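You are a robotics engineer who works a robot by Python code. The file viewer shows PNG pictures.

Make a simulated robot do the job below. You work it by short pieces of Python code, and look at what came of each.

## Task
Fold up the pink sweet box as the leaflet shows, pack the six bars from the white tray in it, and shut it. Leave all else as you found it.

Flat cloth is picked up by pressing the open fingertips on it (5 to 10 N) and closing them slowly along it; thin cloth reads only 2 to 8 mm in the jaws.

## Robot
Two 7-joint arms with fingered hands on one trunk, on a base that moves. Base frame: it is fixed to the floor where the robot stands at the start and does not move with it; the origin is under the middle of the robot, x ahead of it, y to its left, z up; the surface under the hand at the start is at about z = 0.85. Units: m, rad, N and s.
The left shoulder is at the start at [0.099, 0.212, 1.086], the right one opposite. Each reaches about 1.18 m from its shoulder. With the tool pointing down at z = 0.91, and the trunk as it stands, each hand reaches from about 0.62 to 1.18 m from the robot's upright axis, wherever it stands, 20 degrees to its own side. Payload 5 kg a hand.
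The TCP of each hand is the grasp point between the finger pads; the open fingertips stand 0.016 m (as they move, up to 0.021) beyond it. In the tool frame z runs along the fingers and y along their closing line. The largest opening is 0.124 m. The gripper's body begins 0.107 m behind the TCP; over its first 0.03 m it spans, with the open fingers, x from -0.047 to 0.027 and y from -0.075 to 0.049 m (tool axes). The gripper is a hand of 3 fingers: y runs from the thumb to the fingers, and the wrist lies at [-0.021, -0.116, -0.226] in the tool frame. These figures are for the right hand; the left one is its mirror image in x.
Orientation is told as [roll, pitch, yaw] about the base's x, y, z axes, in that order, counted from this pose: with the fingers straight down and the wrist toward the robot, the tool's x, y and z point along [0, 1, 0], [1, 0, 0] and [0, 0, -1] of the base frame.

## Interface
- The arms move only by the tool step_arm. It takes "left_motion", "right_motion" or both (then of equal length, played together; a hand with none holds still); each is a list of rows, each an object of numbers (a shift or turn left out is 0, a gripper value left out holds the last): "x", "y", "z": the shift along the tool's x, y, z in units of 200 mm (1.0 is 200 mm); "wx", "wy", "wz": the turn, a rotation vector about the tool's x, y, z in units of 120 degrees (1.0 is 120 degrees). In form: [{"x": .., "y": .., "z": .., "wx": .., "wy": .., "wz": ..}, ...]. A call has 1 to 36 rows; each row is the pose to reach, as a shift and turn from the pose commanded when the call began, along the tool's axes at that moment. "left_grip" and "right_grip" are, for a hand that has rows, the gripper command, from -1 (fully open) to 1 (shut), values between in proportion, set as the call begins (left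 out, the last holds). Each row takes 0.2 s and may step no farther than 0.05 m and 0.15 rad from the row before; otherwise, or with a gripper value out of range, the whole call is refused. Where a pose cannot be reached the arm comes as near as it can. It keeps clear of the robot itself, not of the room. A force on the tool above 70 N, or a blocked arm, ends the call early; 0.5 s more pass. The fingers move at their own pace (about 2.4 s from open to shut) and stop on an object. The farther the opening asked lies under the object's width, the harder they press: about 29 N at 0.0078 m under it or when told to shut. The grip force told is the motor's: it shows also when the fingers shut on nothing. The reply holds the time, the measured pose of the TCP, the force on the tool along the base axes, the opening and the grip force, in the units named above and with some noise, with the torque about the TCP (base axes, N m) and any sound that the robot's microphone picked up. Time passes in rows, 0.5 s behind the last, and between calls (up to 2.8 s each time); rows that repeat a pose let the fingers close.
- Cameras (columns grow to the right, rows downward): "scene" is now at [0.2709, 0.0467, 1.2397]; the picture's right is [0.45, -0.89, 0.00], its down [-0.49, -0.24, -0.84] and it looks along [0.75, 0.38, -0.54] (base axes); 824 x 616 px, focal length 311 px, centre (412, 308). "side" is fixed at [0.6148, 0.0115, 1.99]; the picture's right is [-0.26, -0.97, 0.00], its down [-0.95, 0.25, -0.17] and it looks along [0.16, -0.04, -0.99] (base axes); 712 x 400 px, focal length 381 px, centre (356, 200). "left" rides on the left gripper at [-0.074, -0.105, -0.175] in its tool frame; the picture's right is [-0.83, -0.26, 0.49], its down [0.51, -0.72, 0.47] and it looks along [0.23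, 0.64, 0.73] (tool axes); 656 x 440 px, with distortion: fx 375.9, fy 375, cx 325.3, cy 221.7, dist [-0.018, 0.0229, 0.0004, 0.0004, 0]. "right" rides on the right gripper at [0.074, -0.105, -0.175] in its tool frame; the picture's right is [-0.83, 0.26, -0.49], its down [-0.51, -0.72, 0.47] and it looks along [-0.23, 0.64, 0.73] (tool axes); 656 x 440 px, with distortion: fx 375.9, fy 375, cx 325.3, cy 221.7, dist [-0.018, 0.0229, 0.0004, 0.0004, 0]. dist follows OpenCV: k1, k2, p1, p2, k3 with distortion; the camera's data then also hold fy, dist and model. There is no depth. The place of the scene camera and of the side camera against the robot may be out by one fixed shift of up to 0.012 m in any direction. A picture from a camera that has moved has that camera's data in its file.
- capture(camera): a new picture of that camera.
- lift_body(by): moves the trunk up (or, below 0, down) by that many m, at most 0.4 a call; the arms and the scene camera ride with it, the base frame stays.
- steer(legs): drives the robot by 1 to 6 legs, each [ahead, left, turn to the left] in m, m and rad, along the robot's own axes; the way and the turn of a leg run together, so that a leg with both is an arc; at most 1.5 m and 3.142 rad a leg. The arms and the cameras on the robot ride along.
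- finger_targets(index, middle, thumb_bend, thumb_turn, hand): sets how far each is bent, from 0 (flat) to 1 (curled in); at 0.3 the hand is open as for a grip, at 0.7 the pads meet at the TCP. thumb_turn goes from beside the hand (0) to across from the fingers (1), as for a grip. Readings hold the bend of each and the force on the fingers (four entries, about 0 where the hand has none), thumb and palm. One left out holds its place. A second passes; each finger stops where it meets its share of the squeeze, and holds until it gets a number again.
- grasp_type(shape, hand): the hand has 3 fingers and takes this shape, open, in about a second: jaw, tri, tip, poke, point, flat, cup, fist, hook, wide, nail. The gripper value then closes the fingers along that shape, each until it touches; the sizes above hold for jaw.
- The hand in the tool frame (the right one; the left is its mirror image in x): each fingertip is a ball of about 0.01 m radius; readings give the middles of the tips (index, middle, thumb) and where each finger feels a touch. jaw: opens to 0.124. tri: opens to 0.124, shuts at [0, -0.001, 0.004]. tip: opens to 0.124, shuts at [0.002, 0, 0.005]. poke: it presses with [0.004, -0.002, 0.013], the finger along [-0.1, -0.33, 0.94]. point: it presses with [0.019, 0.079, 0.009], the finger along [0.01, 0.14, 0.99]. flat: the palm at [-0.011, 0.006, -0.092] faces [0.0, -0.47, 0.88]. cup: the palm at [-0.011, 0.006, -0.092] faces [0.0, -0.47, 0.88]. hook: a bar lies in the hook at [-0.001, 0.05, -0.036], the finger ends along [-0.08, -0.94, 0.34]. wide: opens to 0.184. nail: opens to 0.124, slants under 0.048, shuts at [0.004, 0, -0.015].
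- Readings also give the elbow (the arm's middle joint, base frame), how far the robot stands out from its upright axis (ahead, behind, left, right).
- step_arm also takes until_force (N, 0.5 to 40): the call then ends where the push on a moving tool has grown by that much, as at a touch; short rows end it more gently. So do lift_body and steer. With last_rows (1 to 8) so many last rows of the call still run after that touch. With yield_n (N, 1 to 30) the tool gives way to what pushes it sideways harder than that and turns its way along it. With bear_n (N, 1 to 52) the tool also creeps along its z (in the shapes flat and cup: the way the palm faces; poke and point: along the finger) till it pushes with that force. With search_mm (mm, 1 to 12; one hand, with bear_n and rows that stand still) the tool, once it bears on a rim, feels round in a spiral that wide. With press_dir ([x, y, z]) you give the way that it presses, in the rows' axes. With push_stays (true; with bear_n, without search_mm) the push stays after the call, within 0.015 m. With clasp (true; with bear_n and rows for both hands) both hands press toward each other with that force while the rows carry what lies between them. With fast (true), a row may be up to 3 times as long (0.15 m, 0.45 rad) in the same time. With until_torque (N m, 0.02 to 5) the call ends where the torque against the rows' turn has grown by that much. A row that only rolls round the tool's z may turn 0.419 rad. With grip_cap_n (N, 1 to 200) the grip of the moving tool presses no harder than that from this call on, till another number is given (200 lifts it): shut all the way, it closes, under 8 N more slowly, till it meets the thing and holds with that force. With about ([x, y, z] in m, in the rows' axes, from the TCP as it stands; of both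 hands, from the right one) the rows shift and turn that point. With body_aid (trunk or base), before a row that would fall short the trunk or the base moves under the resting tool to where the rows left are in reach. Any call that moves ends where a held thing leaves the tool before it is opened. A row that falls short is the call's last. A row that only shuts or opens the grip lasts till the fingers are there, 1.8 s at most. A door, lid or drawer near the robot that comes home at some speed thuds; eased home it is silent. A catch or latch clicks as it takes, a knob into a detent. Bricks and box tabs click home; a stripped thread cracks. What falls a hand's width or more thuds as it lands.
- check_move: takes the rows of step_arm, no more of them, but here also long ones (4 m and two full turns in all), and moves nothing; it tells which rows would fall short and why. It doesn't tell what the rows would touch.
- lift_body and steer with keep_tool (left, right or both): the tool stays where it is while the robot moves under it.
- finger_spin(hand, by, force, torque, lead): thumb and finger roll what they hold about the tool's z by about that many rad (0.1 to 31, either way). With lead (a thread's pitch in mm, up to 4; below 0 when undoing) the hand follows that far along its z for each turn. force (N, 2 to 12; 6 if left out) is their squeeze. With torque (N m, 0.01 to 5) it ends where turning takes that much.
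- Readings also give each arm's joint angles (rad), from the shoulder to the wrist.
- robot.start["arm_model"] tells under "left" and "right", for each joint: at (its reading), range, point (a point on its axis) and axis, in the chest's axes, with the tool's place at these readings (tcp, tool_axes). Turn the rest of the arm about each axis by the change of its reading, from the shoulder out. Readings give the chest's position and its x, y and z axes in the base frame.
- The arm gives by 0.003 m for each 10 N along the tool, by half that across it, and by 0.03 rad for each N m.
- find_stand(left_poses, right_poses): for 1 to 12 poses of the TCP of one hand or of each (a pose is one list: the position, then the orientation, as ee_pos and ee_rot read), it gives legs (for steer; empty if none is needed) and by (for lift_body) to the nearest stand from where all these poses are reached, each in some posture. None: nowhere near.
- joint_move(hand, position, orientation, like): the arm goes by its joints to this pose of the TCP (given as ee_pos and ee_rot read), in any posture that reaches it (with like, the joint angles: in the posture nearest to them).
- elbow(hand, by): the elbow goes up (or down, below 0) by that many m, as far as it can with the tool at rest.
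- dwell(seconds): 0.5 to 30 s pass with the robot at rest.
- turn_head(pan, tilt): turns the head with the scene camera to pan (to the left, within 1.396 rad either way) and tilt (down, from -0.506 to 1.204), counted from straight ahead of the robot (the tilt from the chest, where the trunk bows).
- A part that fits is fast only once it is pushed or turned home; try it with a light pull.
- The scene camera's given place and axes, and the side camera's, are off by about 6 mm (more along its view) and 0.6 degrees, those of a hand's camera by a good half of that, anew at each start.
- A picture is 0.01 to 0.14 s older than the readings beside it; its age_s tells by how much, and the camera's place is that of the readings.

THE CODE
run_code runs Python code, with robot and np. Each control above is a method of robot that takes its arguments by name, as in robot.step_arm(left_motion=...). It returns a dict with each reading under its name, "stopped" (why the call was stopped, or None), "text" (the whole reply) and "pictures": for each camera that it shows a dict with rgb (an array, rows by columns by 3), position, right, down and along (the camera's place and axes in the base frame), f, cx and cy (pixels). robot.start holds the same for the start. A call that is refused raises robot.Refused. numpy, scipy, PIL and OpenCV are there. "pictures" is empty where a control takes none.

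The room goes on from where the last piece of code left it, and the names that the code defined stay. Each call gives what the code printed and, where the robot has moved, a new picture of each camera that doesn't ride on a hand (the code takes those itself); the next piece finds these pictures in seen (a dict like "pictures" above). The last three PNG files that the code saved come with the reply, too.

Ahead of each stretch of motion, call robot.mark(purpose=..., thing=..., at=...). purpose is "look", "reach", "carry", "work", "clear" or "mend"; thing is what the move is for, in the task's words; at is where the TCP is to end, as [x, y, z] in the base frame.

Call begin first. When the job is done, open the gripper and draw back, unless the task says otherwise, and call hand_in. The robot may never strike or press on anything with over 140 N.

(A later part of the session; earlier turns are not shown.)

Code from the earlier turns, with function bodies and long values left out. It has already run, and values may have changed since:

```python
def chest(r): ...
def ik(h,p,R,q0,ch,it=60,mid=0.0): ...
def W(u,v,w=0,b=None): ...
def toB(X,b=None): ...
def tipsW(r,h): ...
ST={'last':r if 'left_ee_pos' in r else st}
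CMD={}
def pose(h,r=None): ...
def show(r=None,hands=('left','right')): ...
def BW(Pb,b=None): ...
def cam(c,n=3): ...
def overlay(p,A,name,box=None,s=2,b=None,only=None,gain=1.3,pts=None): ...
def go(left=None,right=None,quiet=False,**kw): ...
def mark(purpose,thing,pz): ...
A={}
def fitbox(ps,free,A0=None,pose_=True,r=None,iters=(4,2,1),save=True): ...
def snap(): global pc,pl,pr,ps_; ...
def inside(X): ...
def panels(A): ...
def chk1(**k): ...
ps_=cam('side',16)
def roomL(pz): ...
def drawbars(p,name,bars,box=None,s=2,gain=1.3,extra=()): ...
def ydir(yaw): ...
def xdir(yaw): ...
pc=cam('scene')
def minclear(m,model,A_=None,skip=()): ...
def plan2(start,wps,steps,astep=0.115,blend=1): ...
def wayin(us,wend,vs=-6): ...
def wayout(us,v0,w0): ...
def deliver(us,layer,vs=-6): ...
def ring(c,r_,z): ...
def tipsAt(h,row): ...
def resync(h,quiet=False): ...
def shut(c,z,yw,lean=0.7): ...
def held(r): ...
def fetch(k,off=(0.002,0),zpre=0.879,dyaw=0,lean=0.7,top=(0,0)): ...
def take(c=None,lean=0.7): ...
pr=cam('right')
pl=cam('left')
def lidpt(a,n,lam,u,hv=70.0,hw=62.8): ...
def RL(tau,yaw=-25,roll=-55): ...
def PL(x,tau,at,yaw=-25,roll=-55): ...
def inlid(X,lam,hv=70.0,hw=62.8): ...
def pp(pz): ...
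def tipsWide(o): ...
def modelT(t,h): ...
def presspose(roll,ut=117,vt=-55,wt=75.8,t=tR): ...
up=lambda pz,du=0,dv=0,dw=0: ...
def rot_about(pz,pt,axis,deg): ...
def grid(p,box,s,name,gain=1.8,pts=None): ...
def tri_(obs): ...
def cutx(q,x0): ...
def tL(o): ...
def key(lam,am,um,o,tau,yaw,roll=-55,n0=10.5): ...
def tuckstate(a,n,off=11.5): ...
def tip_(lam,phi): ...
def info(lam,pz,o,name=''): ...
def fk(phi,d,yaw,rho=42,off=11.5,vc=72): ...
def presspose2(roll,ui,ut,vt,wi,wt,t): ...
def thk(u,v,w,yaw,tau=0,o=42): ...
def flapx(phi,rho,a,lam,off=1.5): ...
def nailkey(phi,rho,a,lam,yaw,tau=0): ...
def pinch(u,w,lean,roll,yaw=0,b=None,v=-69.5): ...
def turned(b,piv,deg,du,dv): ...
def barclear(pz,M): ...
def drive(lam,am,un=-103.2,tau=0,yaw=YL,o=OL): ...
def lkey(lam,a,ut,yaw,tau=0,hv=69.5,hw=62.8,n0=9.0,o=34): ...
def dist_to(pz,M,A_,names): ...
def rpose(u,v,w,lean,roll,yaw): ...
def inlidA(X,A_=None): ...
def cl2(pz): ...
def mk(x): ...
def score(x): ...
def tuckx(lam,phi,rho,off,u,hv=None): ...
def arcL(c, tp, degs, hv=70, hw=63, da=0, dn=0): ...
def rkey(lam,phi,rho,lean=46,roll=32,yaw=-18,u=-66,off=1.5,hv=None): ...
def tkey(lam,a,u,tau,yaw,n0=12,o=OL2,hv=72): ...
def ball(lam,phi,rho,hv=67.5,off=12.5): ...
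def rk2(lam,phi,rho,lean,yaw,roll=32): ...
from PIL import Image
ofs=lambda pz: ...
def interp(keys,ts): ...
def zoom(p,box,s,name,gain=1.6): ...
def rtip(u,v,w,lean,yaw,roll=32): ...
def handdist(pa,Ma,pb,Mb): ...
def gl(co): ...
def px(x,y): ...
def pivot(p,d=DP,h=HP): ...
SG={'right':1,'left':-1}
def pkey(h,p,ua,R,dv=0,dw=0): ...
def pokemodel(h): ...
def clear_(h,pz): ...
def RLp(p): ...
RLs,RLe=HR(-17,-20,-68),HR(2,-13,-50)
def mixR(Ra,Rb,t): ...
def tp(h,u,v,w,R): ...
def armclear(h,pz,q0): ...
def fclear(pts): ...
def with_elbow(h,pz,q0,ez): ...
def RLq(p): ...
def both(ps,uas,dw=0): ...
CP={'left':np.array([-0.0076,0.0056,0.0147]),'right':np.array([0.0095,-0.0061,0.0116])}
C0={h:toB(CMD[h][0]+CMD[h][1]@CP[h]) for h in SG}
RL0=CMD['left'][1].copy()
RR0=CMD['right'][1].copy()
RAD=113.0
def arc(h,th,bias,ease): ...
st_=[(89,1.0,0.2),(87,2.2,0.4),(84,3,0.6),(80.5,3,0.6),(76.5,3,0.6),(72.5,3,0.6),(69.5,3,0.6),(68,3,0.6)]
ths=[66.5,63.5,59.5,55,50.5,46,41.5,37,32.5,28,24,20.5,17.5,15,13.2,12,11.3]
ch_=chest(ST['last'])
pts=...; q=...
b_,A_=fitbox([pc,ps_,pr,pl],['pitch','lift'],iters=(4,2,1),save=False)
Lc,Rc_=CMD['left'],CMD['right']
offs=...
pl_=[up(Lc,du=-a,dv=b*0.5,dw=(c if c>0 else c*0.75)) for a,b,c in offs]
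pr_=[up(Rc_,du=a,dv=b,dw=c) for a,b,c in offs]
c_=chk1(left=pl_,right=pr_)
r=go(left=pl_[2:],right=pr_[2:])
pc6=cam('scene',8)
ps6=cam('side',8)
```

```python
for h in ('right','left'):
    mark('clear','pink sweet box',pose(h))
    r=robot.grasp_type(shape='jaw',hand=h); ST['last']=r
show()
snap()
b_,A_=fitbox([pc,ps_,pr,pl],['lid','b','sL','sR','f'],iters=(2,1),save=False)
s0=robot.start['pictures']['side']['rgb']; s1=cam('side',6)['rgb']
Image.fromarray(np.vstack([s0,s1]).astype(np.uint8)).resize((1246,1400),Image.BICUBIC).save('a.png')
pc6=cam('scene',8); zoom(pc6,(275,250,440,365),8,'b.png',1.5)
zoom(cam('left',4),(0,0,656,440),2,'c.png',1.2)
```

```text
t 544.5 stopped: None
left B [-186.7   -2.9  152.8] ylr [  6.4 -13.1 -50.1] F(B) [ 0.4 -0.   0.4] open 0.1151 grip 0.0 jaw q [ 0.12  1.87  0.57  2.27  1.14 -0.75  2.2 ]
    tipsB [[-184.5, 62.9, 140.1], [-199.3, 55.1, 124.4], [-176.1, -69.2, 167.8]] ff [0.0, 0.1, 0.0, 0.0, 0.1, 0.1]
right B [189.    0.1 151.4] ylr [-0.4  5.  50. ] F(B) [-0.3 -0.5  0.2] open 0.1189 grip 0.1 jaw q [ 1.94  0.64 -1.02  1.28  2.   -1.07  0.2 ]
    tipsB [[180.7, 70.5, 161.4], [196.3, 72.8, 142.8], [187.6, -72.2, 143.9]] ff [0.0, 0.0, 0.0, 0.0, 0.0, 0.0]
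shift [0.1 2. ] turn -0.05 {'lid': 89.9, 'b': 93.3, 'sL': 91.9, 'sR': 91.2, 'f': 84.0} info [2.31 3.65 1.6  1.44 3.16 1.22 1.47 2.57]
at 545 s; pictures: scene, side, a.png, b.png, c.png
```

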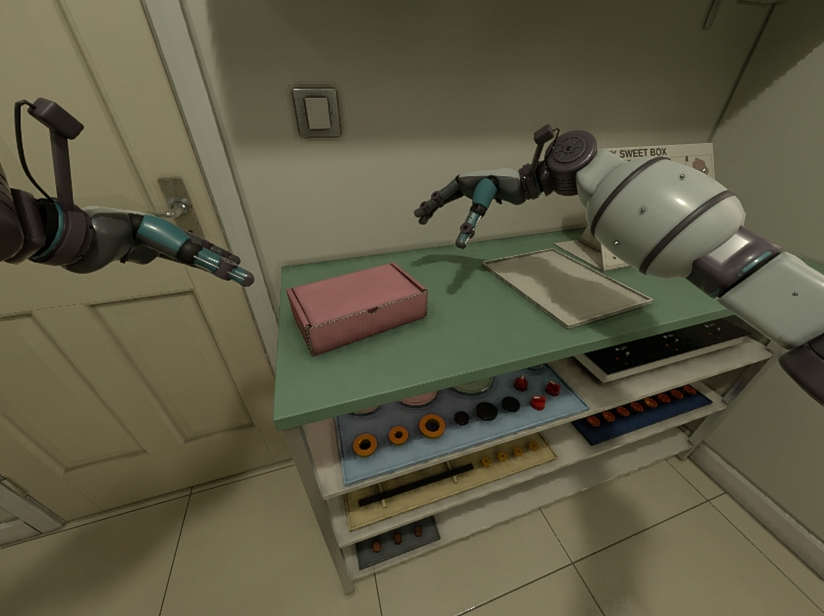

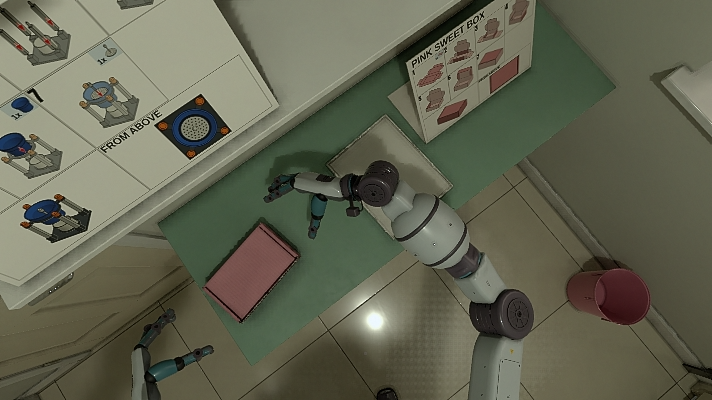

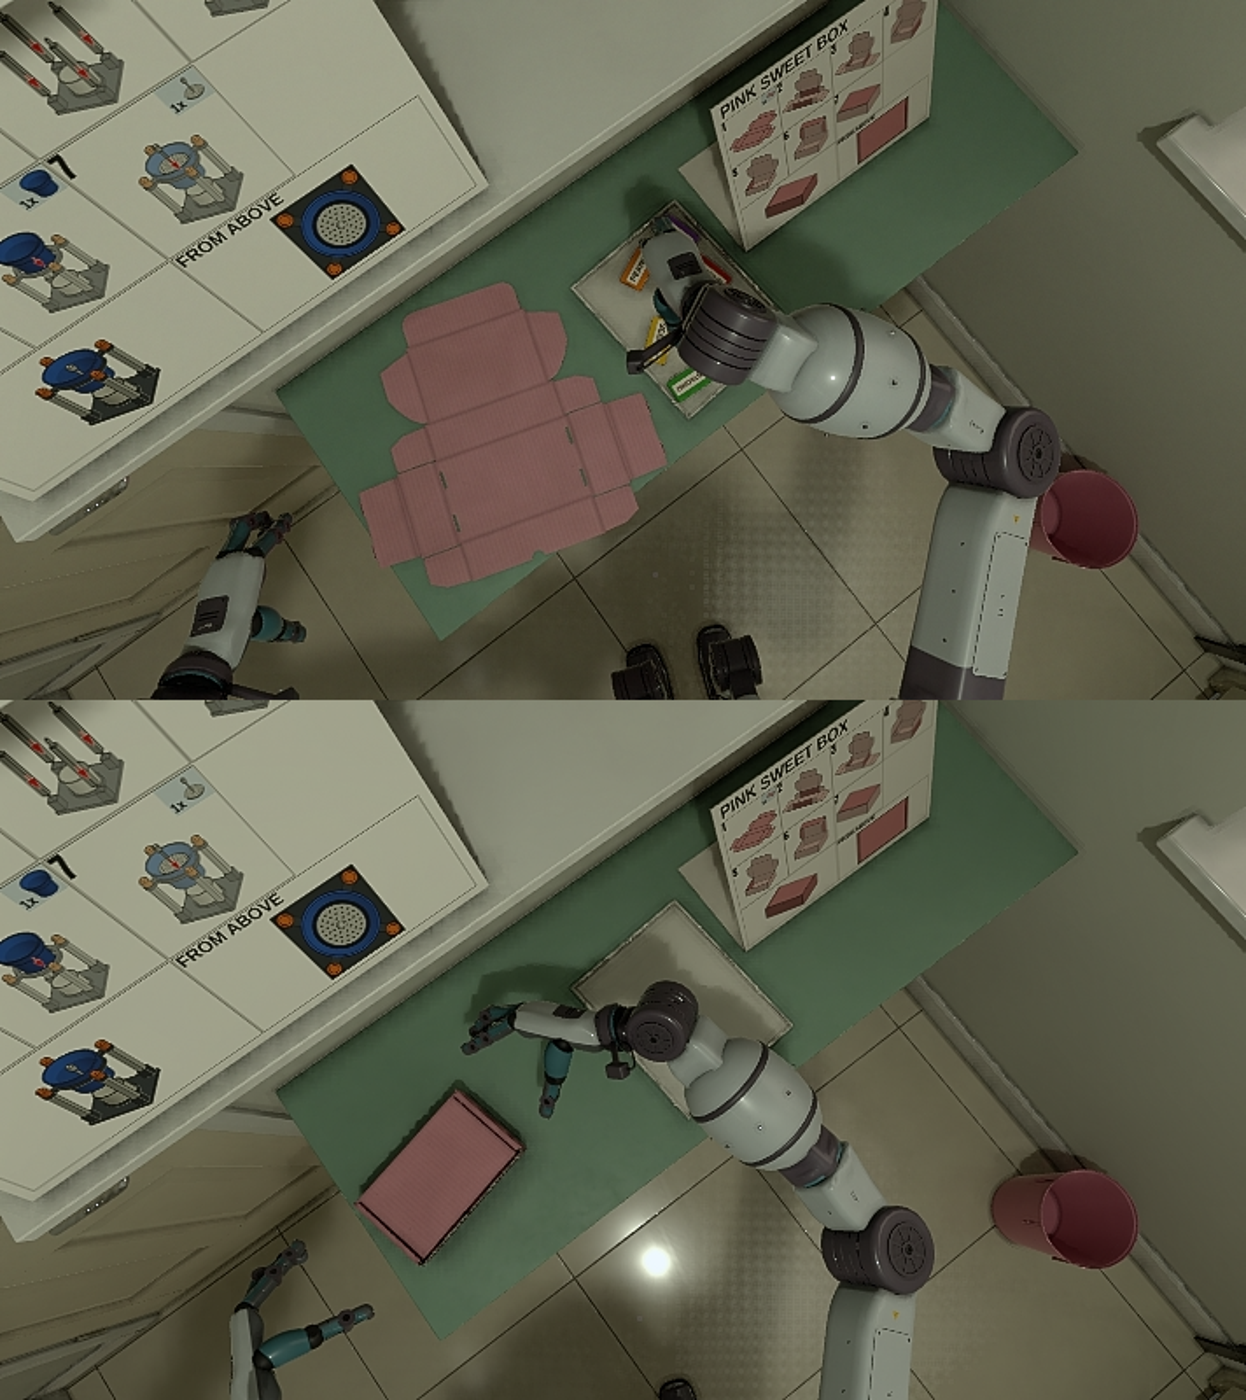

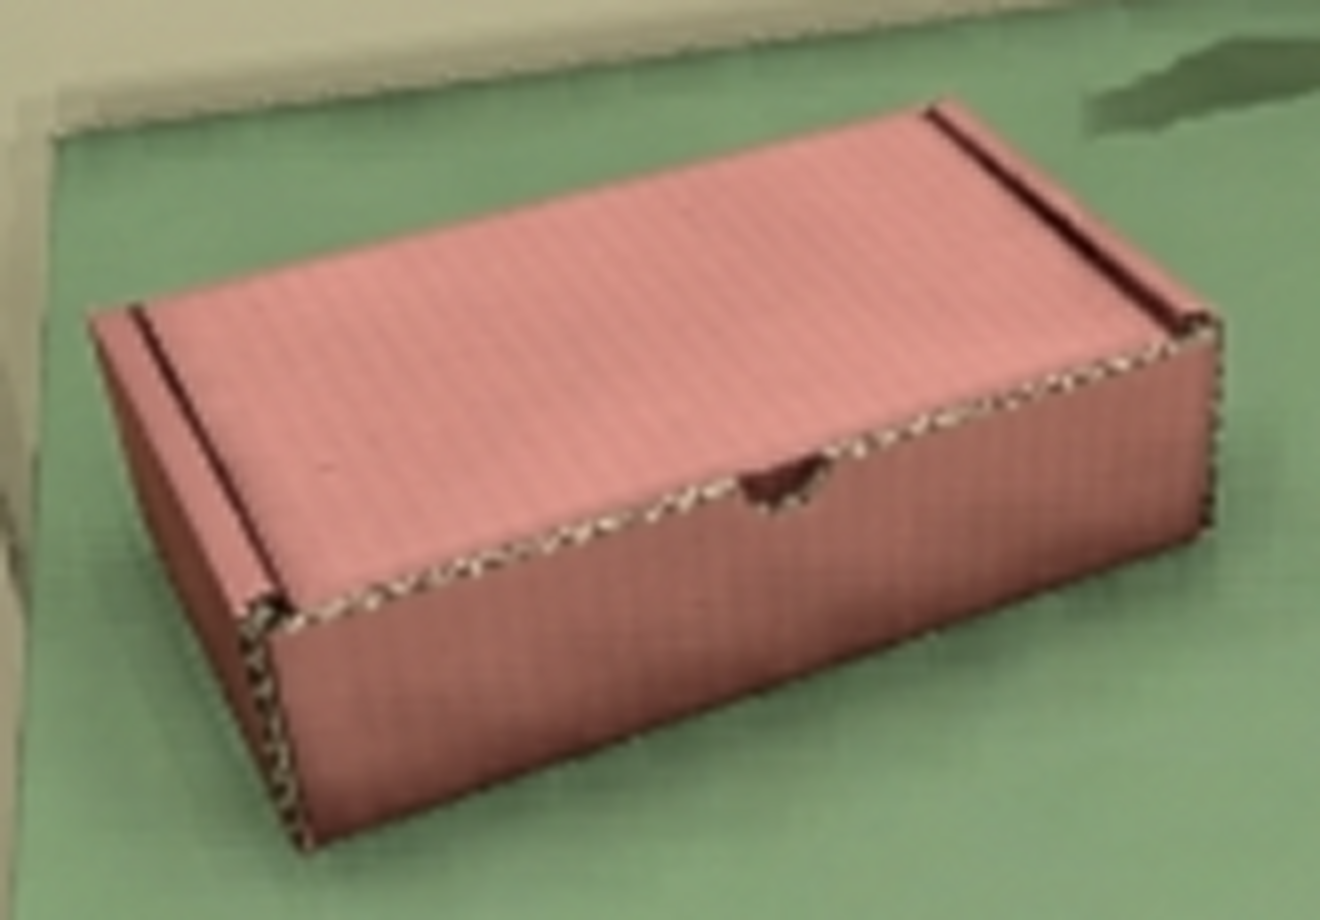

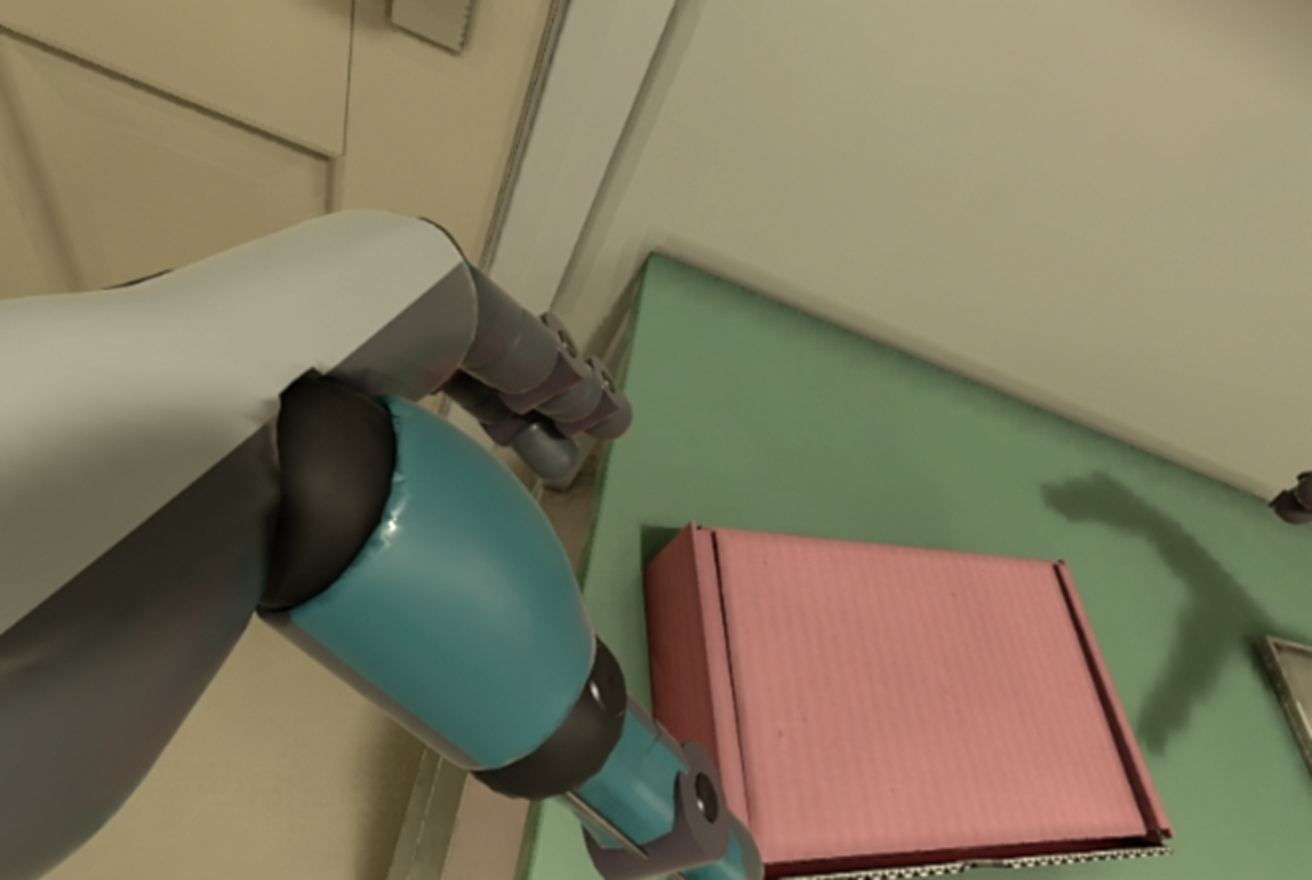

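Request:
hand_in()

```text
Handed in.
```

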